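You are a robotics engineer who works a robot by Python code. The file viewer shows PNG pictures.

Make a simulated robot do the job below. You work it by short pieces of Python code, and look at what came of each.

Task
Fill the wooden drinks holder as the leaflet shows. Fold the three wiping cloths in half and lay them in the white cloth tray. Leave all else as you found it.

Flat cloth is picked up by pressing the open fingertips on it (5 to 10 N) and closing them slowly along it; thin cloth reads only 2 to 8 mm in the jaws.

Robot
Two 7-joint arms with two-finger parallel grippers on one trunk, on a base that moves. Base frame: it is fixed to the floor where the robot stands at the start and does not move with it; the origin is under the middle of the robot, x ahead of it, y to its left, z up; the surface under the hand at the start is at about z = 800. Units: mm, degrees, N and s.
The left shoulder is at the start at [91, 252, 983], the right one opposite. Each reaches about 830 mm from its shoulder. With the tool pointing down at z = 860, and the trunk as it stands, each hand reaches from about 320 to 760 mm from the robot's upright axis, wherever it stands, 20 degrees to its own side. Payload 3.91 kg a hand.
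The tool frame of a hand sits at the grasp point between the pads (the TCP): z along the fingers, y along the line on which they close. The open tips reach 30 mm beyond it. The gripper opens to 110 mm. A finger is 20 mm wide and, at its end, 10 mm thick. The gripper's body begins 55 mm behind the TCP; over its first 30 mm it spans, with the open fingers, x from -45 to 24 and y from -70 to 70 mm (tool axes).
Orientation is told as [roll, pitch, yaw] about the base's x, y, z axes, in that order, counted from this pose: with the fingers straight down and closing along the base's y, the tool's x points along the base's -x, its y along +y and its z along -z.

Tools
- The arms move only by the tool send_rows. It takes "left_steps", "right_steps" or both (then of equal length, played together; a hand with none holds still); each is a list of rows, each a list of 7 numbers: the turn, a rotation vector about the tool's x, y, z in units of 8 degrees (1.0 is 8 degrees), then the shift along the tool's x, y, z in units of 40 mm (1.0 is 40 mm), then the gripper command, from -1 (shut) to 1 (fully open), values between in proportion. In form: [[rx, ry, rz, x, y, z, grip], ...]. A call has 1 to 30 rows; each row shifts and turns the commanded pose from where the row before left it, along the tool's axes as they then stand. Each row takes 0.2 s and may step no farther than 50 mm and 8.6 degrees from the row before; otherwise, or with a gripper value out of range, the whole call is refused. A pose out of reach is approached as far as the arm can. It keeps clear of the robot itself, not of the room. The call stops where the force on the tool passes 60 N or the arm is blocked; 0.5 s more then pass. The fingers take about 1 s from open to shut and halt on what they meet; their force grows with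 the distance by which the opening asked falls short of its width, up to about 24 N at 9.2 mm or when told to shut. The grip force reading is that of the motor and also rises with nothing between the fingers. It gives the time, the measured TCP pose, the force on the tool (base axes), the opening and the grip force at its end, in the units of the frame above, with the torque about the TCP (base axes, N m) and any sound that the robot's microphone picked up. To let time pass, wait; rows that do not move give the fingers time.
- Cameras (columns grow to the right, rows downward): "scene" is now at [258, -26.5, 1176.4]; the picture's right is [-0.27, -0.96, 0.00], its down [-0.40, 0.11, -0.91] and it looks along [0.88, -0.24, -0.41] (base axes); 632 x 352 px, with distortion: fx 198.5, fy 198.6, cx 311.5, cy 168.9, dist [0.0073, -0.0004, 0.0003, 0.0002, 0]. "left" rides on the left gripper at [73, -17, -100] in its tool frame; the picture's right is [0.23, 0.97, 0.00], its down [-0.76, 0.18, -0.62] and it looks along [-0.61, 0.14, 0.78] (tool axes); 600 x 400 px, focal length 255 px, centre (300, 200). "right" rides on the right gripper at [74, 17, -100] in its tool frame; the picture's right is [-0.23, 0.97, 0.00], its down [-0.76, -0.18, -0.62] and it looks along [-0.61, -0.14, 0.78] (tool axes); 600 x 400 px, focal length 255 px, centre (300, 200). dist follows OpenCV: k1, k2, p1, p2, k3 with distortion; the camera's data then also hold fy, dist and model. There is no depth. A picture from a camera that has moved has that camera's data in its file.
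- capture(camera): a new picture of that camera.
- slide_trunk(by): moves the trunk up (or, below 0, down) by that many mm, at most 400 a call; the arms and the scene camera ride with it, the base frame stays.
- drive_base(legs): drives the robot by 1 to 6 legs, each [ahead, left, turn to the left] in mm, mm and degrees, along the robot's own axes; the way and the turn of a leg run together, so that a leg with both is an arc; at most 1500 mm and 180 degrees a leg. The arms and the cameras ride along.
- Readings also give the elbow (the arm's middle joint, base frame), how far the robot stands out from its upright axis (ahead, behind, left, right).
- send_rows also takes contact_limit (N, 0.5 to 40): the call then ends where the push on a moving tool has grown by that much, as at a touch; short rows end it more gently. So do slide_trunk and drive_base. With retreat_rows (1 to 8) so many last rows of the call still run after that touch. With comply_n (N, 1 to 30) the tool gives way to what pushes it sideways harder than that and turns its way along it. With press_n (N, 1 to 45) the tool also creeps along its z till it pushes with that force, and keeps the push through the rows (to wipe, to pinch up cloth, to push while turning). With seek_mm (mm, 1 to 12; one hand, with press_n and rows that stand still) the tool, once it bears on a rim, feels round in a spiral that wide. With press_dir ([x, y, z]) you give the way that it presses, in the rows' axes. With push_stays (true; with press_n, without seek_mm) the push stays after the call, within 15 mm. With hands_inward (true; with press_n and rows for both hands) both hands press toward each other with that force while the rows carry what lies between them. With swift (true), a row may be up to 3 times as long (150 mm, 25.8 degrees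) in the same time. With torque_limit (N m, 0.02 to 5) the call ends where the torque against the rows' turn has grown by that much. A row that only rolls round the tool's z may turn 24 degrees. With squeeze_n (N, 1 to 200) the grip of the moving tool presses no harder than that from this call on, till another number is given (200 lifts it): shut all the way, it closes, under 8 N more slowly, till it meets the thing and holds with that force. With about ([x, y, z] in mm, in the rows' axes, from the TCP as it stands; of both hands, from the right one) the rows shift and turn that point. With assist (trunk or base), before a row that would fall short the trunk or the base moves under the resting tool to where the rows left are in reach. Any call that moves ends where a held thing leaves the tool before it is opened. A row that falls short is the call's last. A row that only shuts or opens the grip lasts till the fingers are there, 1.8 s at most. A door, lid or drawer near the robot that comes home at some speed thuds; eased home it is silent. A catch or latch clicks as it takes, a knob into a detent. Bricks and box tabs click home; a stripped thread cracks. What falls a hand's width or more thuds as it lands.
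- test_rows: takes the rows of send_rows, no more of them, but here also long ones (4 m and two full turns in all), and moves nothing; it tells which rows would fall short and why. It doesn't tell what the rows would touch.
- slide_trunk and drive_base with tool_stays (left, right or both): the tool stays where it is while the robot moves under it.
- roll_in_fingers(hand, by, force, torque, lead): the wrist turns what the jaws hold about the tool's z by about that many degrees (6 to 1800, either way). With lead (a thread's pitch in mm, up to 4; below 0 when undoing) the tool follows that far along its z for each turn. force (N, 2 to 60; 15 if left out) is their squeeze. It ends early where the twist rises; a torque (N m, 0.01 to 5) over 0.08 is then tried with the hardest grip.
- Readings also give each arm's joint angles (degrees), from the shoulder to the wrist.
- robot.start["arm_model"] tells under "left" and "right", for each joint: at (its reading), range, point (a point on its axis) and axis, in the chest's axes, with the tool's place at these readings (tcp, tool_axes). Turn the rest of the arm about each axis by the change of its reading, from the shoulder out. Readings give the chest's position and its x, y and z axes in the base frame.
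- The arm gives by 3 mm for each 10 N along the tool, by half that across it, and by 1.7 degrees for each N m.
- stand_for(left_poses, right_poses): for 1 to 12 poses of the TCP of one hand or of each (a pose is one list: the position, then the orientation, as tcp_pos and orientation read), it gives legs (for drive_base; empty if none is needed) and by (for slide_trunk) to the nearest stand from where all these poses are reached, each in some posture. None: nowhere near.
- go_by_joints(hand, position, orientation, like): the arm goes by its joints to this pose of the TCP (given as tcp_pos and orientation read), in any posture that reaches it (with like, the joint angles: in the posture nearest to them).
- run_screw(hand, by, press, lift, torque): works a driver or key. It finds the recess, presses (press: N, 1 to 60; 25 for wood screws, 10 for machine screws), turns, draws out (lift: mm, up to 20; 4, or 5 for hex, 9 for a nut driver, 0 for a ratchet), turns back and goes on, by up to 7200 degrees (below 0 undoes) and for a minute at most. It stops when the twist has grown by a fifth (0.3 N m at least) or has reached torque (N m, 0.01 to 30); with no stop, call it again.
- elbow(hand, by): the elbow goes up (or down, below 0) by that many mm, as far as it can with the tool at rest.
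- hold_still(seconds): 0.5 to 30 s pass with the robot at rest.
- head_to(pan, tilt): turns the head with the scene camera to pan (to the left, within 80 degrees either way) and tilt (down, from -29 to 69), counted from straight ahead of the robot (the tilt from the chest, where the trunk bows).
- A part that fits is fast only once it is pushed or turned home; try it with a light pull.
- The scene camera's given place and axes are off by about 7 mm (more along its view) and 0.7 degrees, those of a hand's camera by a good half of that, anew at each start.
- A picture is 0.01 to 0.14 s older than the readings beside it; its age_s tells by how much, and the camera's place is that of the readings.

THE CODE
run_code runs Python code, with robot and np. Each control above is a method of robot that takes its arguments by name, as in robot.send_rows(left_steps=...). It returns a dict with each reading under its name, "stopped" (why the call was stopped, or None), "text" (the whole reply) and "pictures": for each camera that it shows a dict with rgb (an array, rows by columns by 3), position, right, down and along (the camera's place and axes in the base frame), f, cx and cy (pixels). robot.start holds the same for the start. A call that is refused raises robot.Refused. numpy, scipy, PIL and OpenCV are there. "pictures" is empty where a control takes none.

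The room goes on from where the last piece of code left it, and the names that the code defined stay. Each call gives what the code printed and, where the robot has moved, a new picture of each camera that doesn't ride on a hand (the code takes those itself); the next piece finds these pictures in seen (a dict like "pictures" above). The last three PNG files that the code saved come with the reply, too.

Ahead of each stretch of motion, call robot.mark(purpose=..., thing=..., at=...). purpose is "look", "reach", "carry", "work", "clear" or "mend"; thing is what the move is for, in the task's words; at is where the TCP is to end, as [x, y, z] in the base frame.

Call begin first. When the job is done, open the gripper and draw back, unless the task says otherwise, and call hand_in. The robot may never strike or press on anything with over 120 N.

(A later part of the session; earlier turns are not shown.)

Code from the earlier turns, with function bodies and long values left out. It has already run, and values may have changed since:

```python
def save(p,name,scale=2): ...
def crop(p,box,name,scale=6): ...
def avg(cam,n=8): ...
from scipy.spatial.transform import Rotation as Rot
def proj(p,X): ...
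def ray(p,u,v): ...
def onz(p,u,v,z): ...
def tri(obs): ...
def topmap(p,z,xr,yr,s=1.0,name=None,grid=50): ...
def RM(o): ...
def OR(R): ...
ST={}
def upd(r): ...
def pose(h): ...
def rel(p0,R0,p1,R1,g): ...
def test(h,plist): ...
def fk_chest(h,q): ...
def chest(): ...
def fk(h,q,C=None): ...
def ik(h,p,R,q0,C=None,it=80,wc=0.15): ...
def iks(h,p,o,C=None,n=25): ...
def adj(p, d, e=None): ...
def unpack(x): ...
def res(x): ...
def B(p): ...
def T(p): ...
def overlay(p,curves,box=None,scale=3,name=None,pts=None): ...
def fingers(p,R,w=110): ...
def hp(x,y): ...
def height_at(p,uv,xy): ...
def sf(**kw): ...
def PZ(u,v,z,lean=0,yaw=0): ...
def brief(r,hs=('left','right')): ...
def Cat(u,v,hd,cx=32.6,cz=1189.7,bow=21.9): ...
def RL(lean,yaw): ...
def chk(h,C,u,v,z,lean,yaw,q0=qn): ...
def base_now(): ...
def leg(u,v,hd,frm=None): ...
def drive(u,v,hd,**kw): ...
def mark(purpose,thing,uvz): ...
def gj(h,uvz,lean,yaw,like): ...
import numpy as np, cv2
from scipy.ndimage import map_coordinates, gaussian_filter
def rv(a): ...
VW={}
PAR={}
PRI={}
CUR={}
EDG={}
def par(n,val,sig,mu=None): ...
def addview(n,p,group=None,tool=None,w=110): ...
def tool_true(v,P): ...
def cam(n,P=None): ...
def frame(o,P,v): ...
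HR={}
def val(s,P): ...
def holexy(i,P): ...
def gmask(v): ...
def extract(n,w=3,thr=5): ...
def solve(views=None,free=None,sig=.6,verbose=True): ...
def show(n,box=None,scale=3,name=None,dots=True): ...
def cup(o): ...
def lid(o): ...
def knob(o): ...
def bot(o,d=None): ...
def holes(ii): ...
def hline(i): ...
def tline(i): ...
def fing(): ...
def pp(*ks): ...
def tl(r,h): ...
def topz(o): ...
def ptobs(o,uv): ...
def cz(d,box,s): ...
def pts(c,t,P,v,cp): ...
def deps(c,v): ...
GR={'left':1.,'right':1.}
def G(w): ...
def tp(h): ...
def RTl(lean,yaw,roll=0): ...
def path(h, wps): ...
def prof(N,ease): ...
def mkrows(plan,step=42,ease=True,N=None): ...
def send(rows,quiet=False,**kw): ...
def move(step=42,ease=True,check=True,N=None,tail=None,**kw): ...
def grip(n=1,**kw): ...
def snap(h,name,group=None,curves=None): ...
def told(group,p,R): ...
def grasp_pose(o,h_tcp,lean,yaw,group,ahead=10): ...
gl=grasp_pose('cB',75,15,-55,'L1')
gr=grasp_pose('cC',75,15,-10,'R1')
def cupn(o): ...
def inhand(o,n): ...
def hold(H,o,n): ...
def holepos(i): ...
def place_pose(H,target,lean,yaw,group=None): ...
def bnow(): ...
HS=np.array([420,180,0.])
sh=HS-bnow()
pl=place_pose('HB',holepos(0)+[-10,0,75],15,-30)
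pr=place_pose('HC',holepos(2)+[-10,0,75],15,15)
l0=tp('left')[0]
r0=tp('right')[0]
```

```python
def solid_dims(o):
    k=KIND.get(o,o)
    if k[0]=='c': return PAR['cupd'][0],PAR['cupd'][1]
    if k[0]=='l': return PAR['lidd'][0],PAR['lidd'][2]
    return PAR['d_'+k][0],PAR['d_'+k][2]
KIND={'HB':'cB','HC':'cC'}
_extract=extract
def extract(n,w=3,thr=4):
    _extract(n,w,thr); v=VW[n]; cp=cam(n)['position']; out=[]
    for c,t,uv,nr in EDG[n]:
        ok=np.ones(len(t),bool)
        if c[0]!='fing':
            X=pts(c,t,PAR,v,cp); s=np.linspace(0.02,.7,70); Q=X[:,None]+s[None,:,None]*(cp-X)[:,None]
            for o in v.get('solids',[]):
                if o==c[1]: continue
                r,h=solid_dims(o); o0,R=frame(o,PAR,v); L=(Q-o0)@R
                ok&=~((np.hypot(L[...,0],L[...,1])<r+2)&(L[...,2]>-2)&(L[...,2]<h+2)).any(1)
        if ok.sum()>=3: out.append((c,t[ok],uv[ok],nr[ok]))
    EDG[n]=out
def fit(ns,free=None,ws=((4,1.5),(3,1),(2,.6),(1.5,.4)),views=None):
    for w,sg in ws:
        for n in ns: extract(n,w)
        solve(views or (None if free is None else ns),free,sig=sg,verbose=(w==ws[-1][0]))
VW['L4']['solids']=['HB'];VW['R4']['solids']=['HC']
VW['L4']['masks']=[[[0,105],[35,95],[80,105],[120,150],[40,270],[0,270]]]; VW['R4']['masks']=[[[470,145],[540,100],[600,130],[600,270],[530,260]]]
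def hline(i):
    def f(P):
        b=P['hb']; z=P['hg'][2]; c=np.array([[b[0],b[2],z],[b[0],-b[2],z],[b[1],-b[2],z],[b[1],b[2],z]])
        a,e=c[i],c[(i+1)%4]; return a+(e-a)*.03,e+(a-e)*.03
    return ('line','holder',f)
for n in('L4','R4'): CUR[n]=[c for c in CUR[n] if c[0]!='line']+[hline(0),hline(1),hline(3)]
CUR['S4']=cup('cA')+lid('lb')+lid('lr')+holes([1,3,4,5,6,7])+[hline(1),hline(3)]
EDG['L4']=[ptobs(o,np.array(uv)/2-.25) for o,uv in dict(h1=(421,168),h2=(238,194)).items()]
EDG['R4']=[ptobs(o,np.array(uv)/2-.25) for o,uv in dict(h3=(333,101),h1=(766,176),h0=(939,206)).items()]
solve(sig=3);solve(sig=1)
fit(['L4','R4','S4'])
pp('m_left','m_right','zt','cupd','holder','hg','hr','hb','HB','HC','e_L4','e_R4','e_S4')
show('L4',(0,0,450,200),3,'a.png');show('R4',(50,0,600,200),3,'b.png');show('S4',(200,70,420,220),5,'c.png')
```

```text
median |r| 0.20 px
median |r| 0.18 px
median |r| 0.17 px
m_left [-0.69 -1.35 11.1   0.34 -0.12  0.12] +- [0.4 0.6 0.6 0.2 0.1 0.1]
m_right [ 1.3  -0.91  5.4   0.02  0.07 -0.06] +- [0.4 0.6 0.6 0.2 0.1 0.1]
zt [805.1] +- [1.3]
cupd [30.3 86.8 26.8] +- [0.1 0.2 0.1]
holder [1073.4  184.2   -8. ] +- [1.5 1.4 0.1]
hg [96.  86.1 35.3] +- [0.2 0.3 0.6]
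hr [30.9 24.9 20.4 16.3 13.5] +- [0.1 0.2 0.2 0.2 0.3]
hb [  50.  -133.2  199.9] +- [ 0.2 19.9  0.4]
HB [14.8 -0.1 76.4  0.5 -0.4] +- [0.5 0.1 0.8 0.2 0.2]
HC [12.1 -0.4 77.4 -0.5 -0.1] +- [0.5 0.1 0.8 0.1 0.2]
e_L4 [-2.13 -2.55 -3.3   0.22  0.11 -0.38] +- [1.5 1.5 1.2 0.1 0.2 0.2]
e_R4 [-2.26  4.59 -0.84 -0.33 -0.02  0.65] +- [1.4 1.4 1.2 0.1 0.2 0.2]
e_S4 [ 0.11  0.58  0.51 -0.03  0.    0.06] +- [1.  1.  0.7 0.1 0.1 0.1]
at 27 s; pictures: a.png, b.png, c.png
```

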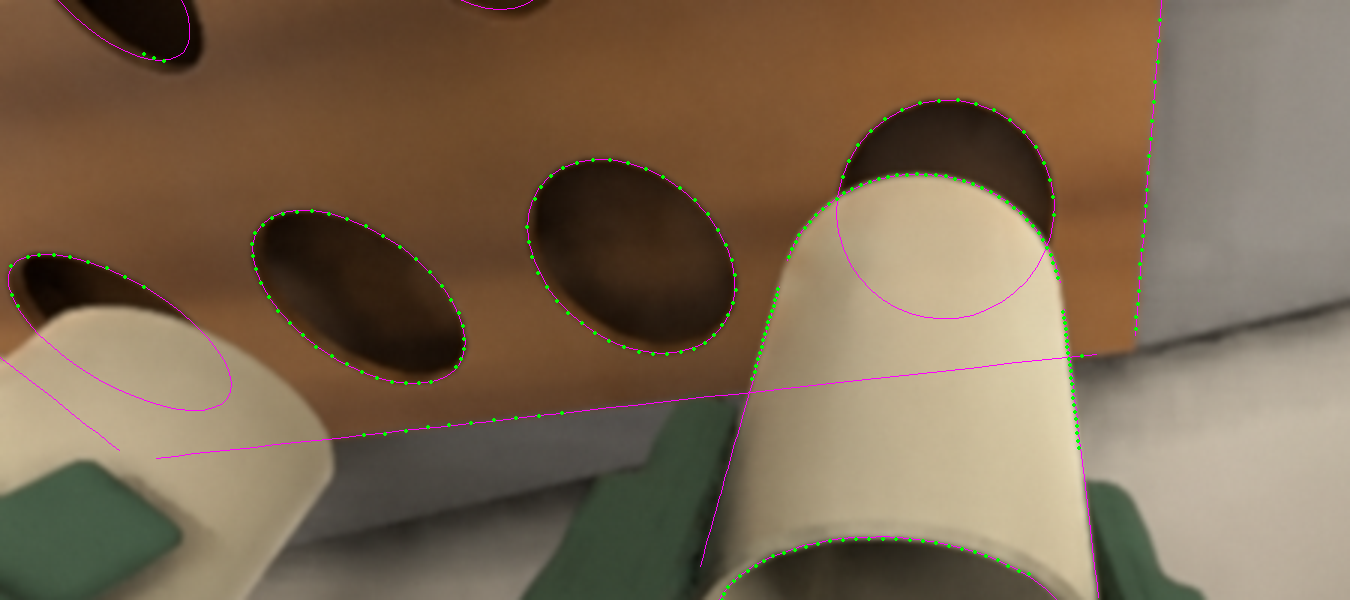

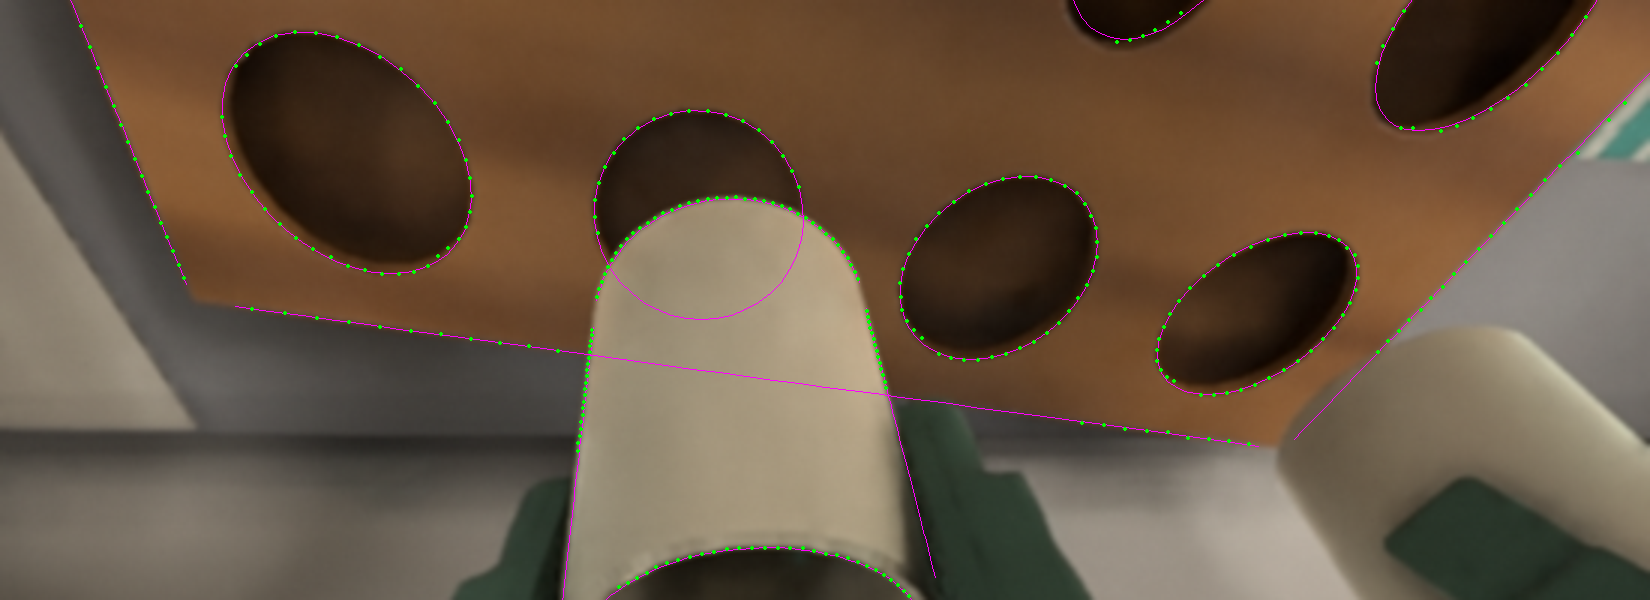

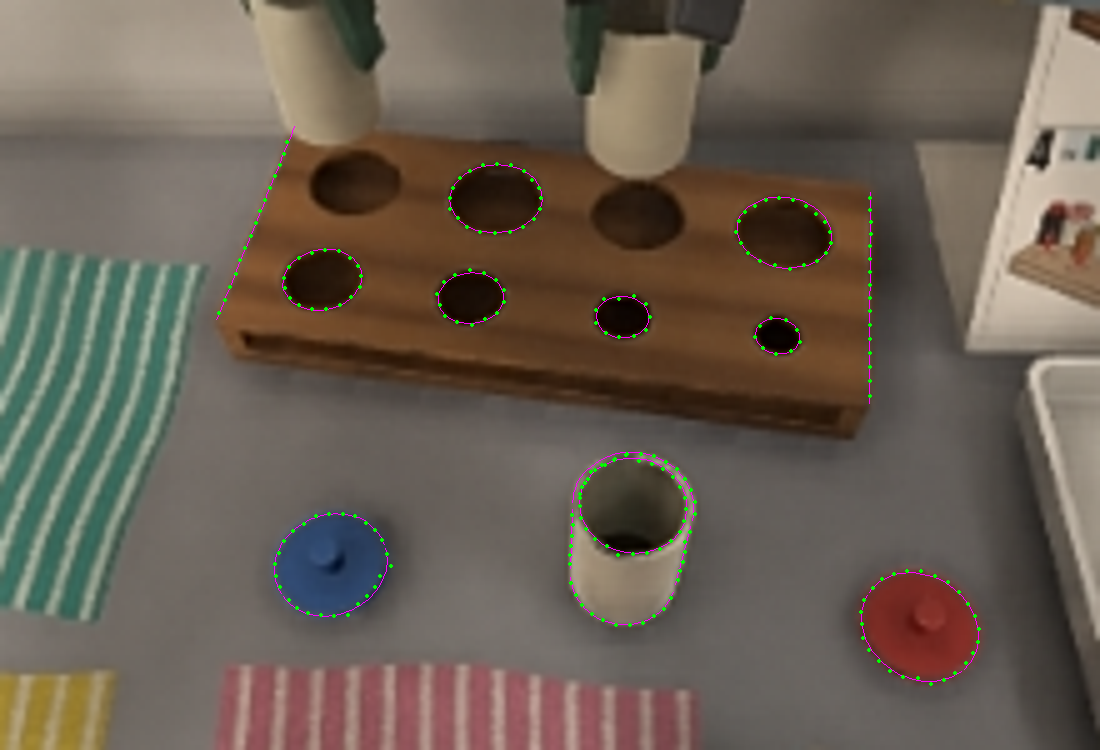

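```python
pl=place_pose('HB',holepos(0)+[0,0,6],15,-30,'L4'); pr=place_pose('HC',holepos(2)+[0,0,6],15,15,'R4')
mark('carry','two cups into the back holes',pl[0]-[0,0,30])
move(left=[(pl[0]+[0,0,30],pl[1]),pl],right=[(pr[0]+[0,0,30],pr[1]),pr],step=25)
def hov(h,n,H,i,src,extra=None):
    snap(h,n,None,None); PAR['e_'+n]=PAR['e_'+src].copy(); PRI['e_'+n]=(PAR['e_'+src].copy(),np.array([1,1,1,.15,.15,.15]))
    VW[n]['solids']=[H]+list(PLACED); VW[n]['masks']=[]
    k=KIND[H]
    CUR[n]=(cupn(H) if k[0]=='c' else lid(H) if k[0]=='l' else bot(H,'d_'+k)[1:])+holes([j for j in range(8) if j not in FULL])+[hline(0),hline(1),hline(3)]+(extra or [])
def off(n,H,target):
    o,R=frame(H,PAR,VW[n]); print(n,'held-target',(o-target).round(2),'tilt',np.degrees(R[:2,2]).round(2)); return o-target
PLACED=[];FULL=[]
hov('left','L5','HB',0,'L4');hov('right','R5','HC',2,'R4')
fit(['L5','R5'],['e_L5','e_R5','HB','HC'])
off('L5','HB',holepos(0));off('R5','HC',holepos(2));pp('e_L5','e_R5','HB','HC')
show('L5',(0,0,450,200),3,'a.png');show('R5',(50,0,600,200),3,'b.png')
```

```text
t=28.6 stopped=None
 left T[1090.6  331.6  927.5] o[  0.2 -15.4 -29.5] F[-0.2  0.  -0.5] M[ 0.02 -0.01  0.01] w=59.6 gf=14.4 q=[103  21 -86  61  80 -71  10]
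 right T[1060.   130.4  925.2] o[  0.2 -15.2  14.4] F[-0.8 -1.1 -0.2] M[ 0.13 -0.1   0.05] w=58.8 gf=14.1 q=[100  11 -81  64  67 -78  38]
 base T[423. 180.] hd -0.1
 left joints allow a turn about the tool's z of: [180.0, -160.0]
 right joints allow a turn about the tool's z of: [140.0, -210.0]
median |r| 0.12 px
L5 held-target [-0.22 -0.89  6.41] tilt [-0.02 -0.26]
R5 held-target [-1.34  0.58  6.62] tilt [-0.02 -0.12]
e_L5 [-2.56 -3.01 -2.74  0.19  0.03 -0.39] +- [0.2 0.2 0.2 0.1 0.1 0.1]
e_R5 [-2.96  4.87 -0.25 -0.17 -0.03  0.8 ] +- [0.2 0.2 0.1 0.  0.1 0. ]
HB [15.1 -0.2 76.7  0.7 -0.2] +- [0.1 0.1 0.3 0.1 0.1]
HC [12.2 -0.3 77.5 -0.5  0. ] +- [0.1 0.1 0.3 0.1 0.1]
at 29 s; pictures: scene, a.png, b.png
```

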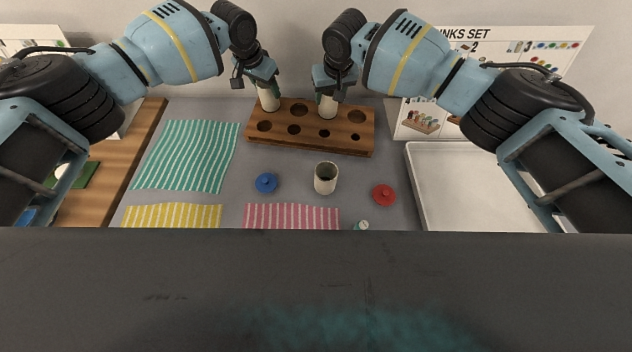

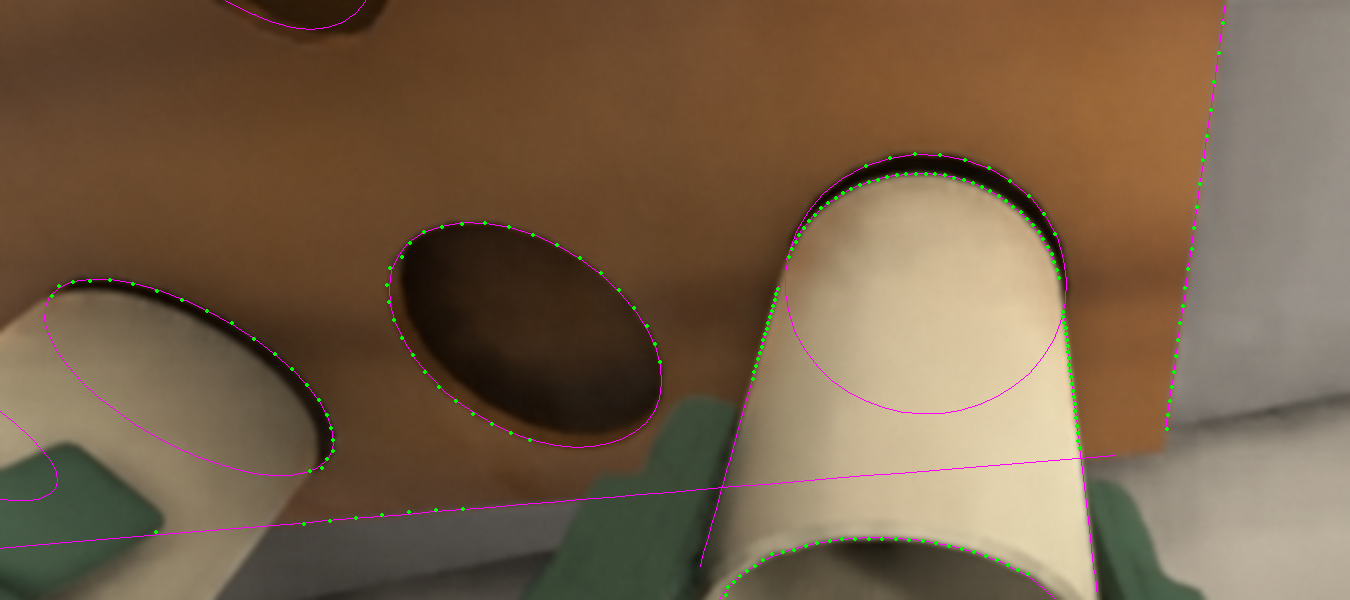

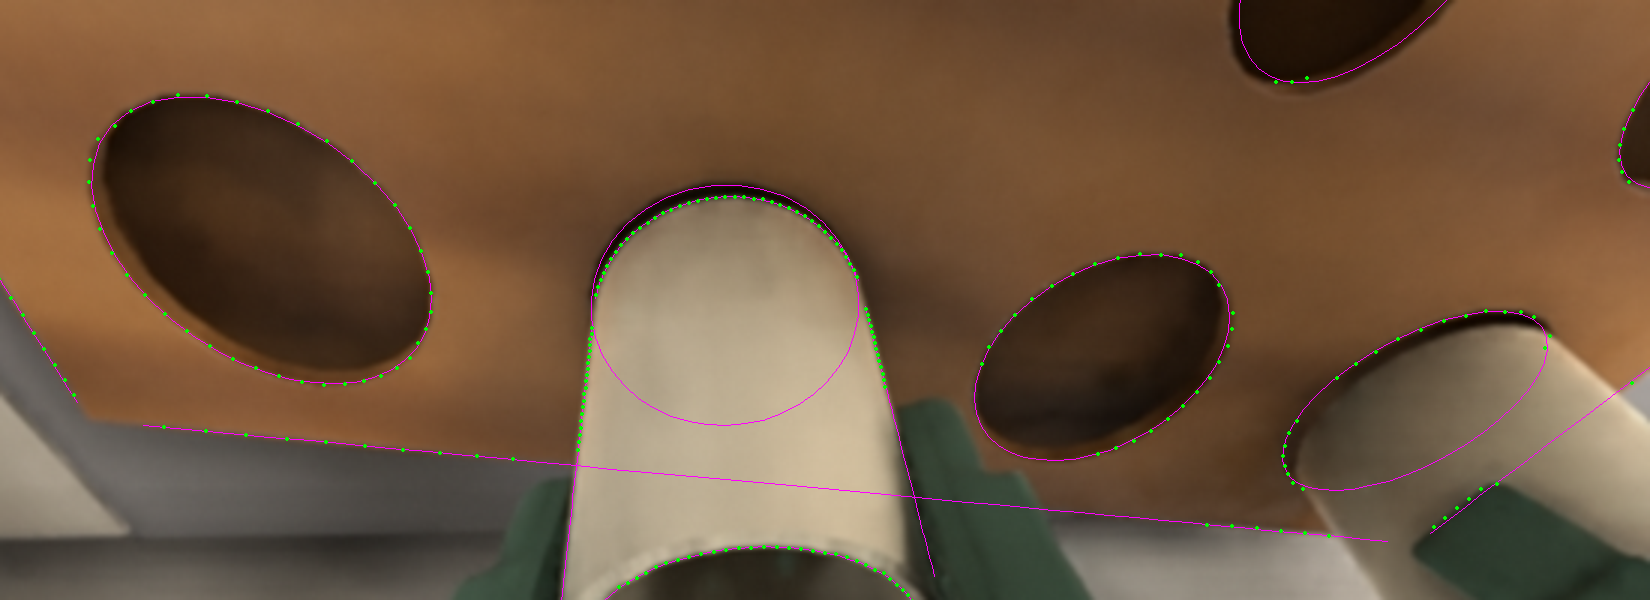

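```python
def insert(plan,depth,limit=4):
    # plan: hand -> offset (held - target); go down to `depth` under the target
    rows={}
    for h,o in plan.items():
        p,R=tp(h); d=[np.array([-o[0],-o[1],-(o[2]-3)])]; rest=depth+3; n=int(np.ceil(rest/5))
        d+=[np.array([0,0,-rest/n])]*n
        rows[h]=[[0,0,0]+[float(a) for a in R.T@x/40]+[GR[h]] for x in d]
    z0={h:tp(h)[0][2] for h in plan}
    r=send(rows,contact_limit=limit)
    for h,o in plan.items(): print(h,'depth',round(z0[h]-tp(h)[0][2]-o[2],1))
    return r
insert(dict(left=off('L5','HB',holepos(0)),right=off('R5','HC',holepos(2))),34)
```

```text
L5 held-target [-0.22 -0.89  6.41] tilt [-0.02 -0.26]
R5 held-target [-1.34  0.58  6.62] tilt [-0.02 -0.12]
t=30.7 stopped=stopped in row 8 (right hand): the force on the tool changed by as much as was asked; the commanded pose now lies on the row's line, as far along as the tool got
 left T[1091.1  333.   898.3] o[  0.2 -15.3 -29.5] F[ 0.3  0.  -1.3] M[-0.01  0.03 -0.01] w=59.6 gf=14.9 q=[100  21 -86  58  78 -69   9]
 right T[1061.6  129.3  895.7] o[  0.2 -15.2  14.3] F[0.2 0.3 0.1] M[-0.    0.03  0.  ] w=58.8 gf=14.1 q=[ 97  10 -82  61  65 -75  37]
 base T[423. 180.] hd -0.1
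 left joints allow a turn about the tool's z of: [180.0, -160.0]
 right joints allow a turn about the tool's z of: [140.0, -210.0]
 stopped in row 8 (right hand): the force on the tool changed by as much as was asked; the commanded pose now lies on the row's line, as far along as the tool got
left depth 22.8
right depth 22.9
at 31 s; pictures: scene
```

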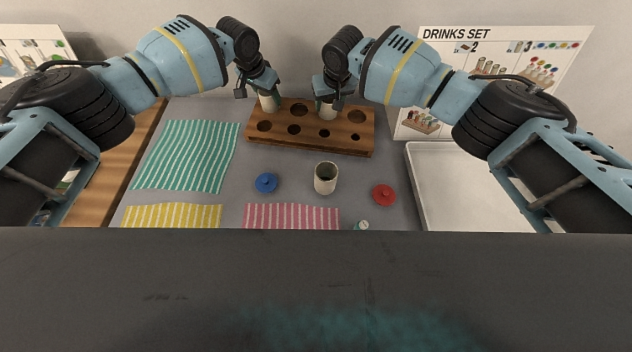

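```python
def down_dir(h): return [float(a) for a in tp(h)[1].T@np.array([0,0,-1.])]
z0={h:tp(h)[0][2] for h in GR}
send({h:[[0]*6+[-1]]*3 for h in GR},press_n=5,press_dir=down_dir('left'))
print({h:z0[h]-tp(h)[0][2] for h in GR})
```

```text
t=31.5 stopped=None
 left T[1090.4  332.9  897.9] o[  0.1 -15.4 -29.5] F[0.6 0.9 6.8] M[-0.04  0.16 -0.01] w=59.6 gf=14.8 q=[100  20 -86  58  78 -69   9]
 right T[1061.5  129.3  895.7] o[  0.2 -15.3  14.3] F[ 0.8 -0.1  4.5] M[-0.03  0.03  0.  ] w=58.8 gf=14.2 q=[ 97  10 -82  61  65 -75  37]
 base T[423. 180.] hd -0.1
 left_mean force: [0.55, 0.07, 2.62]
 right_mean force: [0.39, -0.09, 2.48]
 left joints allow a turn about the tool's z of: [180.0, -160.0]
 right joints allow a turn about the tool's z of: [140.0, -210.0]
{'left': np.float64(0.39999999999997726), 'right': np.float64(0.0)}
at 32 s; pictures: scene
```

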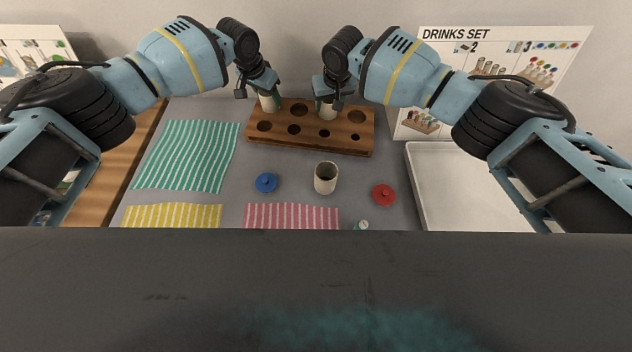

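```python
def placed(o,i,name=None):
    n=name or o+'p'; p=holepos(i); par(n,[p[0],p[1],12.3],[1,1,1]); KIND[n]=o; PLACED.append(n); FULL.append(i)
placed('cB',0);placed('cC',2)
mark('clear','two cups',tp('left')[0]+[0,0,70])
grip(left=G(76),right=G(76))
gl=grasp_pose('cA',75,15,-30,'L5'); gr=grasp_pose('cD',75,15,-45,'R5')
l0,lR=tp('left'); r0,rR=tp('right')
mark('reach','other two cups',gl[0]-gl[1][:,2]*75)
move(left=[(l0+[-8,4,50],),(l0+[-50,-15,85],),(gl[0]-gl[1][:,2]*85+[30,30,5],gl[1],G(80)),(gl[0]-gl[1][:,2]*75,gl[1],G(80))],
     right=[(r0+[-8,-2,55],),(r0+[-60,-30,95],),([880,-60,995],RTl(15,-5)),([840,-300,985],RTl(15,-30)),(gr[0]-gr[1][:,2]*75,gr[1],G(80))],step=45)
def pre(h,n,curves,src,solids=()):
    snap(h,n,None,curves); PAR['e_'+n]=PAR['e_'+src].copy(); VW[n]['solids']=list(solids)
pre('left','L6',cup('cA')+fing(),'L5'); pre('right','R6',cup('cD')+fing(),'R5')
show('L6',None,2,'a.png');show('R6',None,2,'b.png')
```

```text
t=32.6 stopped=None
 left T[1091.3  333.   897. ] o[  0.1 -15.3 -29.5] F[ 0.5  0.  -0.5] M[-0.01  0.07 -0.02] w=75.6 gf=0.1 q=[100  20 -86  58  78 -69   9]
 right T[1062.4  129.2  895.9] o[  0.2 -15.2  14.3] F[-0.2 -0.1  0.1] M[-0.   -0.02  0.01] w=75.9 gf=0.0 q=[ 97  10 -82  61  65 -75  37]
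 base T[423. 180.] hd -0.1
 left_mean force: [-0.03, 0.08, -0.16]
 right_mean force: [-0.05, 0.06, 0.0]
 left joints allow a turn about the tool's z of: [180.0, -160.0]
 right joints allow a turn about the tool's z of: [140.0, -210.0]
t=36.9 stopped=None
 left T[804.6 162.9 952.9] o[ -0.5 -15.3 -29.7] F[-0.   0.1 -0.1] M[-0.01  0.01  0.  ] w=78.7 gf=0.1 q=[104  16 -90 118  67 -87  73]
 right T[ 879.4 -470.   950.5] o[  0.  -14.5 -45.5] F[1.9 3.6 0. ] M[-0.47  0.3  -0.19] w=78.7 gf=0.0 q=[ 94  83 -78  82  78 -74  46]
 base T[423. 180.] hd -0.1
 left joints allow a turn about the tool's z of: [250.0, -120.0]
 right joints allow a turn about the tool's z of: [120.0, -210.0]
at 37 s; pictures: scene, a.png, b.png
```

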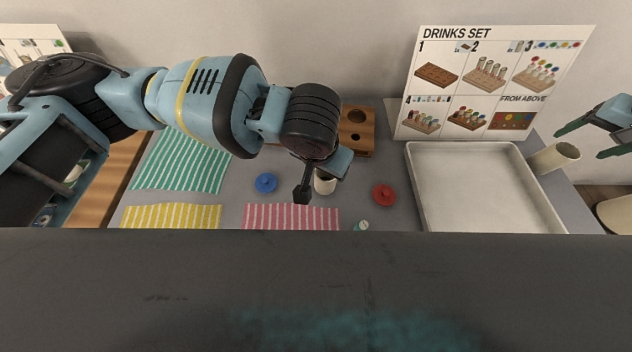

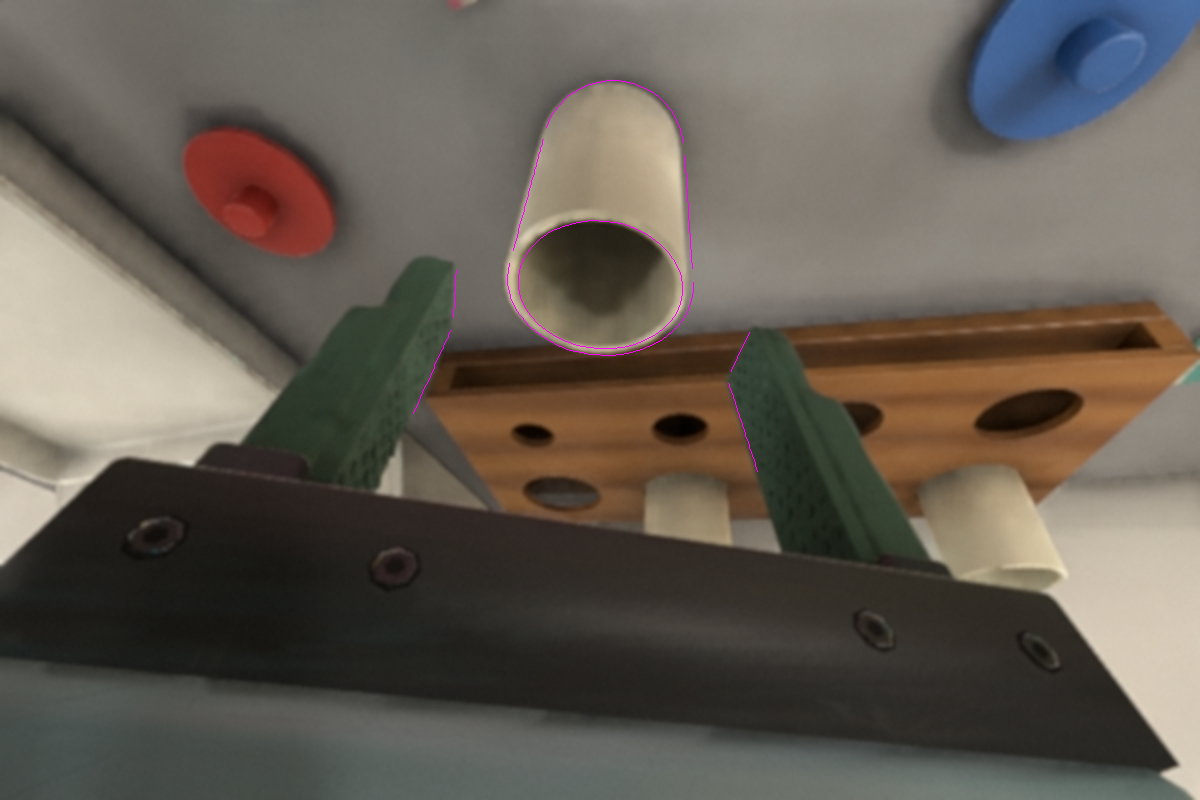

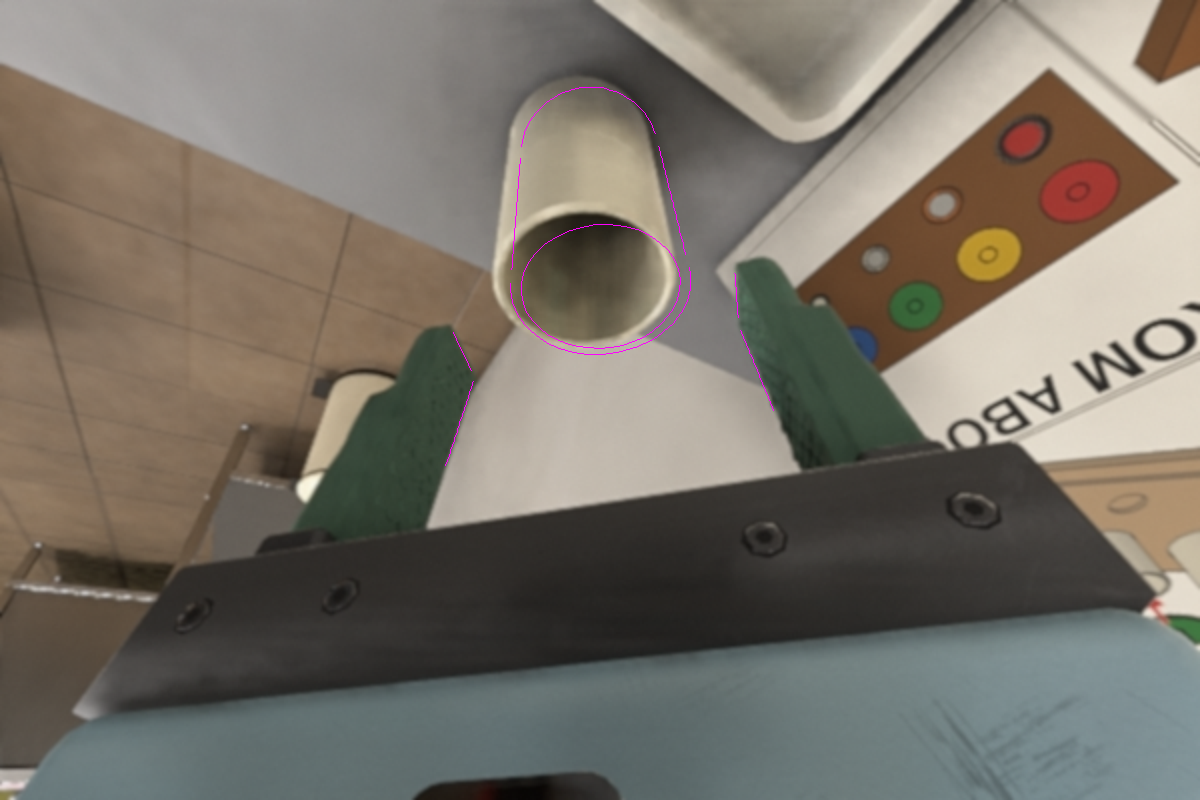

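```python
brief(robot.capture(camera='right'),('right',))
EDG['R6']=[ptobs('cD',np.array([586,272])/2-.25)]; solve(['R6'],['e_R6'],sig=5)
CUR['L6']+=lid('lr')+lid('lb')+holes([3,4,6,7])
fit(['L6','R6'],['e_L6','e_R6']); fit(['L6','R6'],ws=((2,.6),(1.5,.4)))
pp('e_L6','e_R6','cA','cD','lidd','lr','lb')
show('L6',None,2,'a.png');show('R6',(150,0,450,250),3,'b.png')
```

```text
Traceback (most recent call last):
  File "code30", line 2, in <module>
    brief(robot.capture(camera='right'),('right',))
    ~~~~~^^^^^^^^^^^^^^^^^^^^^^^^^^^^^^^^^^^^^^^^^^
  File "code13", line 4, in brief
    s='t=%.1f stopped=%s'%(r['clock'],r['stopped'])
                           ~^^^^^^^^^
KeyError: 'clock'
at 37 s; pictures: none, as the robot has not moved
```

```python
def camM(v):
    M=np.stack([v['right'],v['down'],v['along']],1); U,_,Vt=np.linalg.svd(M); return U@Vt
MNT={}
for h,ns in (('left',['L0','L1','L2','L3','L4','L5']),('right',['R0','R1','R2','R3','R4','R5'])):
    ts=[VW[n]['tR'].T@(VW[n]['position']-VW[n]['tp']) for n in ns]; Rs=Rot.from_matrix([VW[n]['tR'].T@camM(VW[n]) for n in ns])
    print(np.round(ts,1)); MNT[h]=(np.median(ts,0),Rs.mean().as_matrix())
def tool_from_cam(p,h):
    R=camM(p)@MNT[h][1].T; return p['position']-R@MNT[h][0],R
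for n in('L6','R6'):
    v=VW[n]; p,R=tool_from_cam(v,v['cam']); print(p-v['tp'],np.degrees(Rot.from_matrix(R@v['tR'].T).as_rotvec())); v['tp'],v['tR']=p,R
def sync(h,p=None):
    p=p or robot.capture(camera=h)['pictures'][h]; q,R=tool_from_cam(p,h); ST[h+'_tcp_pos']=list(q); ST[h+'_orientation']=list(OR(R))
def snap(h,name,group=None,curves=None):
    robot.capture(camera=h); p=avg(h,6); p['cam']=h
    if h=='scene': addview(name,p)
    else: sync(h,p); addview(name,p,group,pose(h),ST[h+'_gripper_width'])
    CUR[name]=curves or []; return p
sync('left');sync('right')
EDG['R6']=[ptobs('cD',np.array([586,272])/2-.25)]; solve(['R6'],['e_R6'],sig=5)
CUR['L6']+=lid('lr')+lid('lb')+holes([3,4,6,7])
fit(['L6','R6'],['e_L6','e_R6']); fit(['L6','R6'],ws=((2,.6),(1.5,.4)))
pp('e_L6','e_R6','cA','cD','lidd','lr','lb')
show('L6',None,2,'a.png');show('R6',(150,0,450,250),3,'b.png')
```

```text
[[  72.8  -17.1 -100.7]
 [  73.5  -16.4 -100.7]
 [  73.3  -16.5 -100.8]
 [  73.4  -16.6 -100.9]
 [  73.1  -16.8 -101. ]
 [  73.2  -16.7 -100.9]]
[[  73.2   16.9 -100.8]
 [  73.6   17.4 -101.4]
 [  73.1   17.4 -100.6]
 [  73.    17.2 -100.6]
 [  73.2   17.1 -100.5]
 [  73.    17.2 -100.5]]
[ 0.04473512 -0.05130478  0.34284871] [ 0.01596942  0.0006641  -0.00910707]
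[ 0.19977929  0.2745368  -0.02794048] [-0.02051114 -0.02525311 -0.00196392]
median |r| 4.01 px
median |r| 0.29 px
median |r| 0.18 px
e_L6 [-2.15 -0.87 -1.64  0.23  0.36 -0.32] +- [0.7 0.7 0.6 0.1 0.1 0.1]
e_R6 [ 0.59  4.45  3.54  0.1  -0.73  0.02] +- [1.1 1.  0.7 0.2 0.2 0.3]
cA [822.8 148.9] +- [0.8 0.7]
cD [ 893.7 -481.8] +- [1.1 1. ]
lidd [31.9  7.2  7.4  8.  28. ] +- [0.1 0.3 0.3 3.  5. ]
lr [793.  -14.6] +- [0.8 0.7]
lb [825.3 317. ] +- [0.8 0.7]
at 37 s; pictures: a.png, b.png
```

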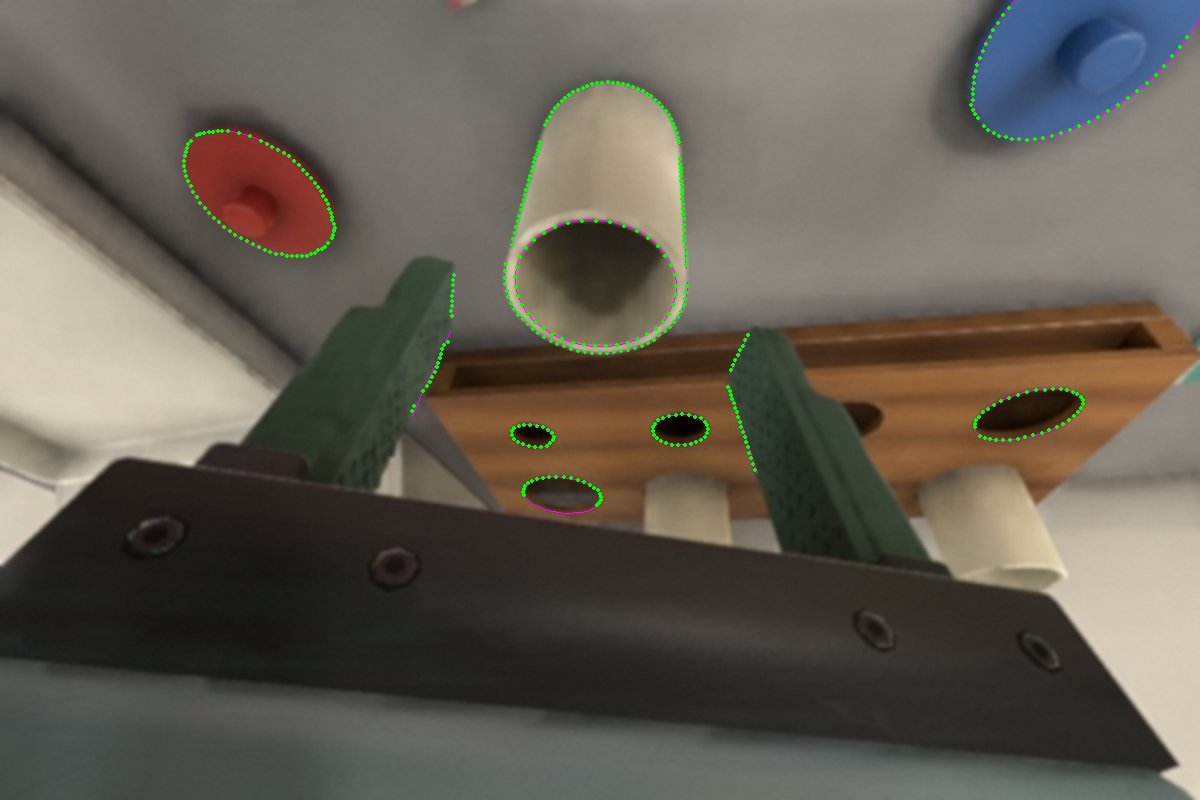

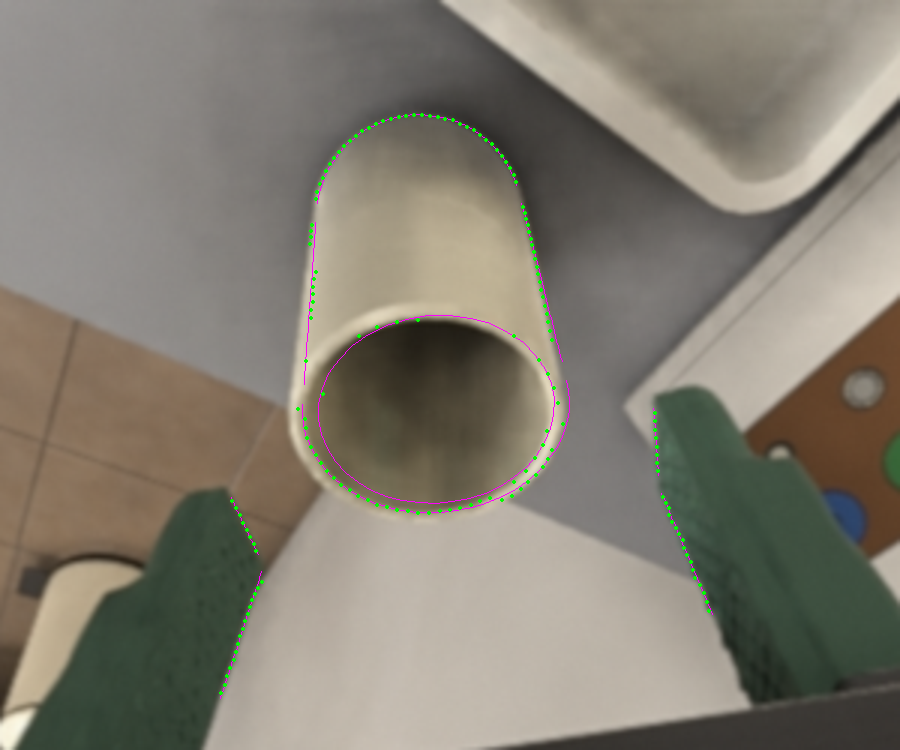

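```python
def coarse(n,key=None,rng_=9,zr=4):
    v=VW[n]; cp=cam(n); key=key or 'e_'+v['group']; m=gmask(v); H,W=m.shape
    for b in v.get('masks',[]): cv2.fillPoly(m,[np.array(b,np.int32)],1)
    lin=gaussian_filter(v['lin'],(.5,.5,0)); gy,gx=np.gradient(lin,axis=(0,1)); Xs=[];Ns=[]
    for c in CUR[n]:
        if c[0]=='fing' or (key[:2]=='e_' and c[1][0]=='H') or (key[:2]!='e_' and c[1]!=key): continue
        t=(np.arange(24)+.5)/24; X=pts(c,t,PAR,v,cp['position']); uv=proj(cp,X); tg=proj(cp,pts(c,t+1e-3,PAR,v,cp['position']))-uv
        tg/=np.linalg.norm(tg,axis=1)[:,None]; ok=(uv[:,0]>3)&(uv[:,0]<W-4)&(uv[:,1]>3)&(uv[:,1]<H-4)
        ii=np.clip(uv.round().astype(int),0,[W-1,H-1]); ok&=m[ii[:,1],ii[:,0]]==0
        s=np.linspace(0.02,.7,70); Q=X[:,None]+s[None,:,None]*(cp['position']-X)[:,None]
        for o in v.get('solids',[]):
            if o==c[1]: continue
            r,h=solid_dims(o); o0,R=frame(o,PAR,v); L=(Q-o0)@R
            ok&=~((np.hypot(L[...,0],L[...,1])<r+3)&(L[...,2]>-3)&(L[...,2]<h+3)).any(1)
        Xs.append(X[ok]); Ns.append(np.stack([-tg[:,1],tg[:,0]],1)[ok])
    X=np.concatenate(Xs); N=np.concatenate(Ns); g=np.arange(-rng_,rng_+.1,.75)
    Dl=np.array([(a,b,c) for a in g for b in g for c in (np.arange(-zr,zr+.1,2) if zr else [0])])
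    uv=proj(cp,X[None]+Dl[:,None]); ii=np.clip(uv.round().astype(int),0,[W-1,H-1])
    gg=np.linalg.norm(gx[ii[...,1],ii[...,0]]*N[None,:,0,None]+gy[ii[...,1],ii[...,0]]*N[None,:,1,None],axis=-1)
    sc=np.sqrt(gg).mean(1); d=Dl[np.argmax(sc)]
    if key[:2]=='e_': PAR[key][:3]-=d
    elif key[0]=='H': PAR[key][:3]+=tool_true(v,PAR)[1].T@d
    else: PAR[key][:2]+=d[:2]
    return d
PAR['e_R6']=np.array([-1,3,0,0,0,0.]); print(coarse('R6'))
fit(['R6'],['e_R6'],ws=((2,.8),(1.5,.5))); fit(['R6'],ws=((1.5,.4),(1.5,.4)))
pp('e_L6','e_R6','cA','cD','m_left','m_right')
show('R6',(150,0,450,250),3,'b.png')
```

```text
[-5.25 -0.75  0.  ]
median |r| 0.12 px
median |r| 0.17 px
median |r| 0.17 px
e_L6 [-2.3  -0.78 -1.43  0.24  0.37 -0.34] +- [0.7 0.7 0.6 0.1 0.1 0.1]
e_R6 [ 4.51  4.08 -1.26 -0.25  0.56  0.03] +- [1.1 1.  0.7 0.1 0.1 0.3]
cA [822.7 149. ] +- [0.8 0.7]
cD [ 892.9 -481.6] +- [1.1 1. ]
m_left [-0.25 -1.33 11.18  0.32 -0.26  0.22] +- [0.3 0.6 0.6 0.1 0.1 0.1]
m_right [ 1.5  -0.91  5.65 -0.02  0.   -0.01] +- [0.3 0.6 0.6 0.1 0.1 0.1]
at 37 s; pictures: b.png
```

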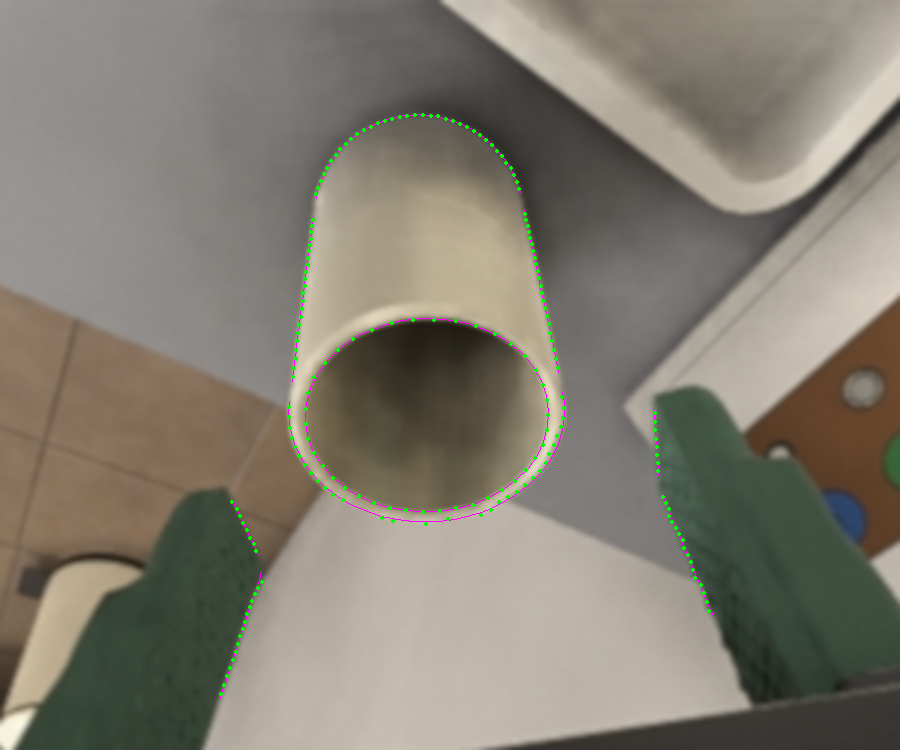

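```python
def take(spec,squeeze=16,thing='',step=28):
    # spec: hand -> (object, tcp height, lean, yaw, group, held name, ahead)
    g={h:grasp_pose(s[0],s[1],s[2],s[3],s[4],s[6] if len(s)>6 else 7) for h,s in spec.items()}
    mark('reach',thing,next(iter(g.values()))[0])
    rows=mkrows({h:[(p-R[:,2]*40,R),(p,R)] if np.linalg.norm(tp(h)[0]-p)>60 else [(p,R)] for h,(p,R) in g.items()},step)
    r=send(rows,quiet=True)
    if r['stopped']: brief(r); raise RuntimeError('stopped')
    grip(**{h:-1 for h in spec},squeeze_n=squeeze)
    for h,s in spec.items():
        n=s[5]+'_g'; snap(h,n,s[4]); KIND[s[5]]=s[0]; hold(s[5],s[0],n); k=s[0]
        CUR[n]=cupn(s[5]) if k[0]=='c' else lid(s[5]) if k[0]=='l' else bot(s[5],'d_'+k)[1:]
        a0=PAR[s[5]].copy(); fit([n],[s[5]],ws=((3,1),(2,.6),(1.5,.4))); print(s[5],a0.round(1),PAR[s[5]].round(1))
        show(n,(150,0,450,300),3,h+'.png')
take(dict(left=('cA',75,15,-30,'L6','HA'),right=('cD',75,15,-45,'R6','HD')),thing='other two cups')
```

```text
t=39.6 stopped=None
 left T[823.1 151.6 880.5] o[  0.2 -15.4 -29.9] F[0.3 0.  0.1] M[0.01 0.05 0.  ] w=59.6 gf=14.2 q=[ 97  14 -96 110  59 -80  70]
 right T[ 886.8 -484.8  879.8] o[  0.5 -15.3 -45.7] F[ 1.8  3.8 -0.2] M[-0.5   0.28 -0.18] w=59.4 gf=13.9 q=[ 87  79 -80  74  79 -63  44]
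 base T[423. 180.] hd -0.1
 left_mean force: [0.19, -0.18, -0.05]
 right_mean force: [3.16, 2.67, 0.03]
 left joints allow a turn about the tool's z of: [260.0, -150.0]
 right joints allow a turn about the tool's z of: [120.0, -210.0]
median |r| 0.12 px
HA [17.1  0.  73.4  0.   0. ] [16.7 -0.  74.   0.4  0.2]
median |r| 0.21 px
HD [18.   0.  72.8  0.   0. ] [16.3 -0.4 73.2 -1.4 -0.8]
at 40 s; pictures: scene, left.png, right.png
```

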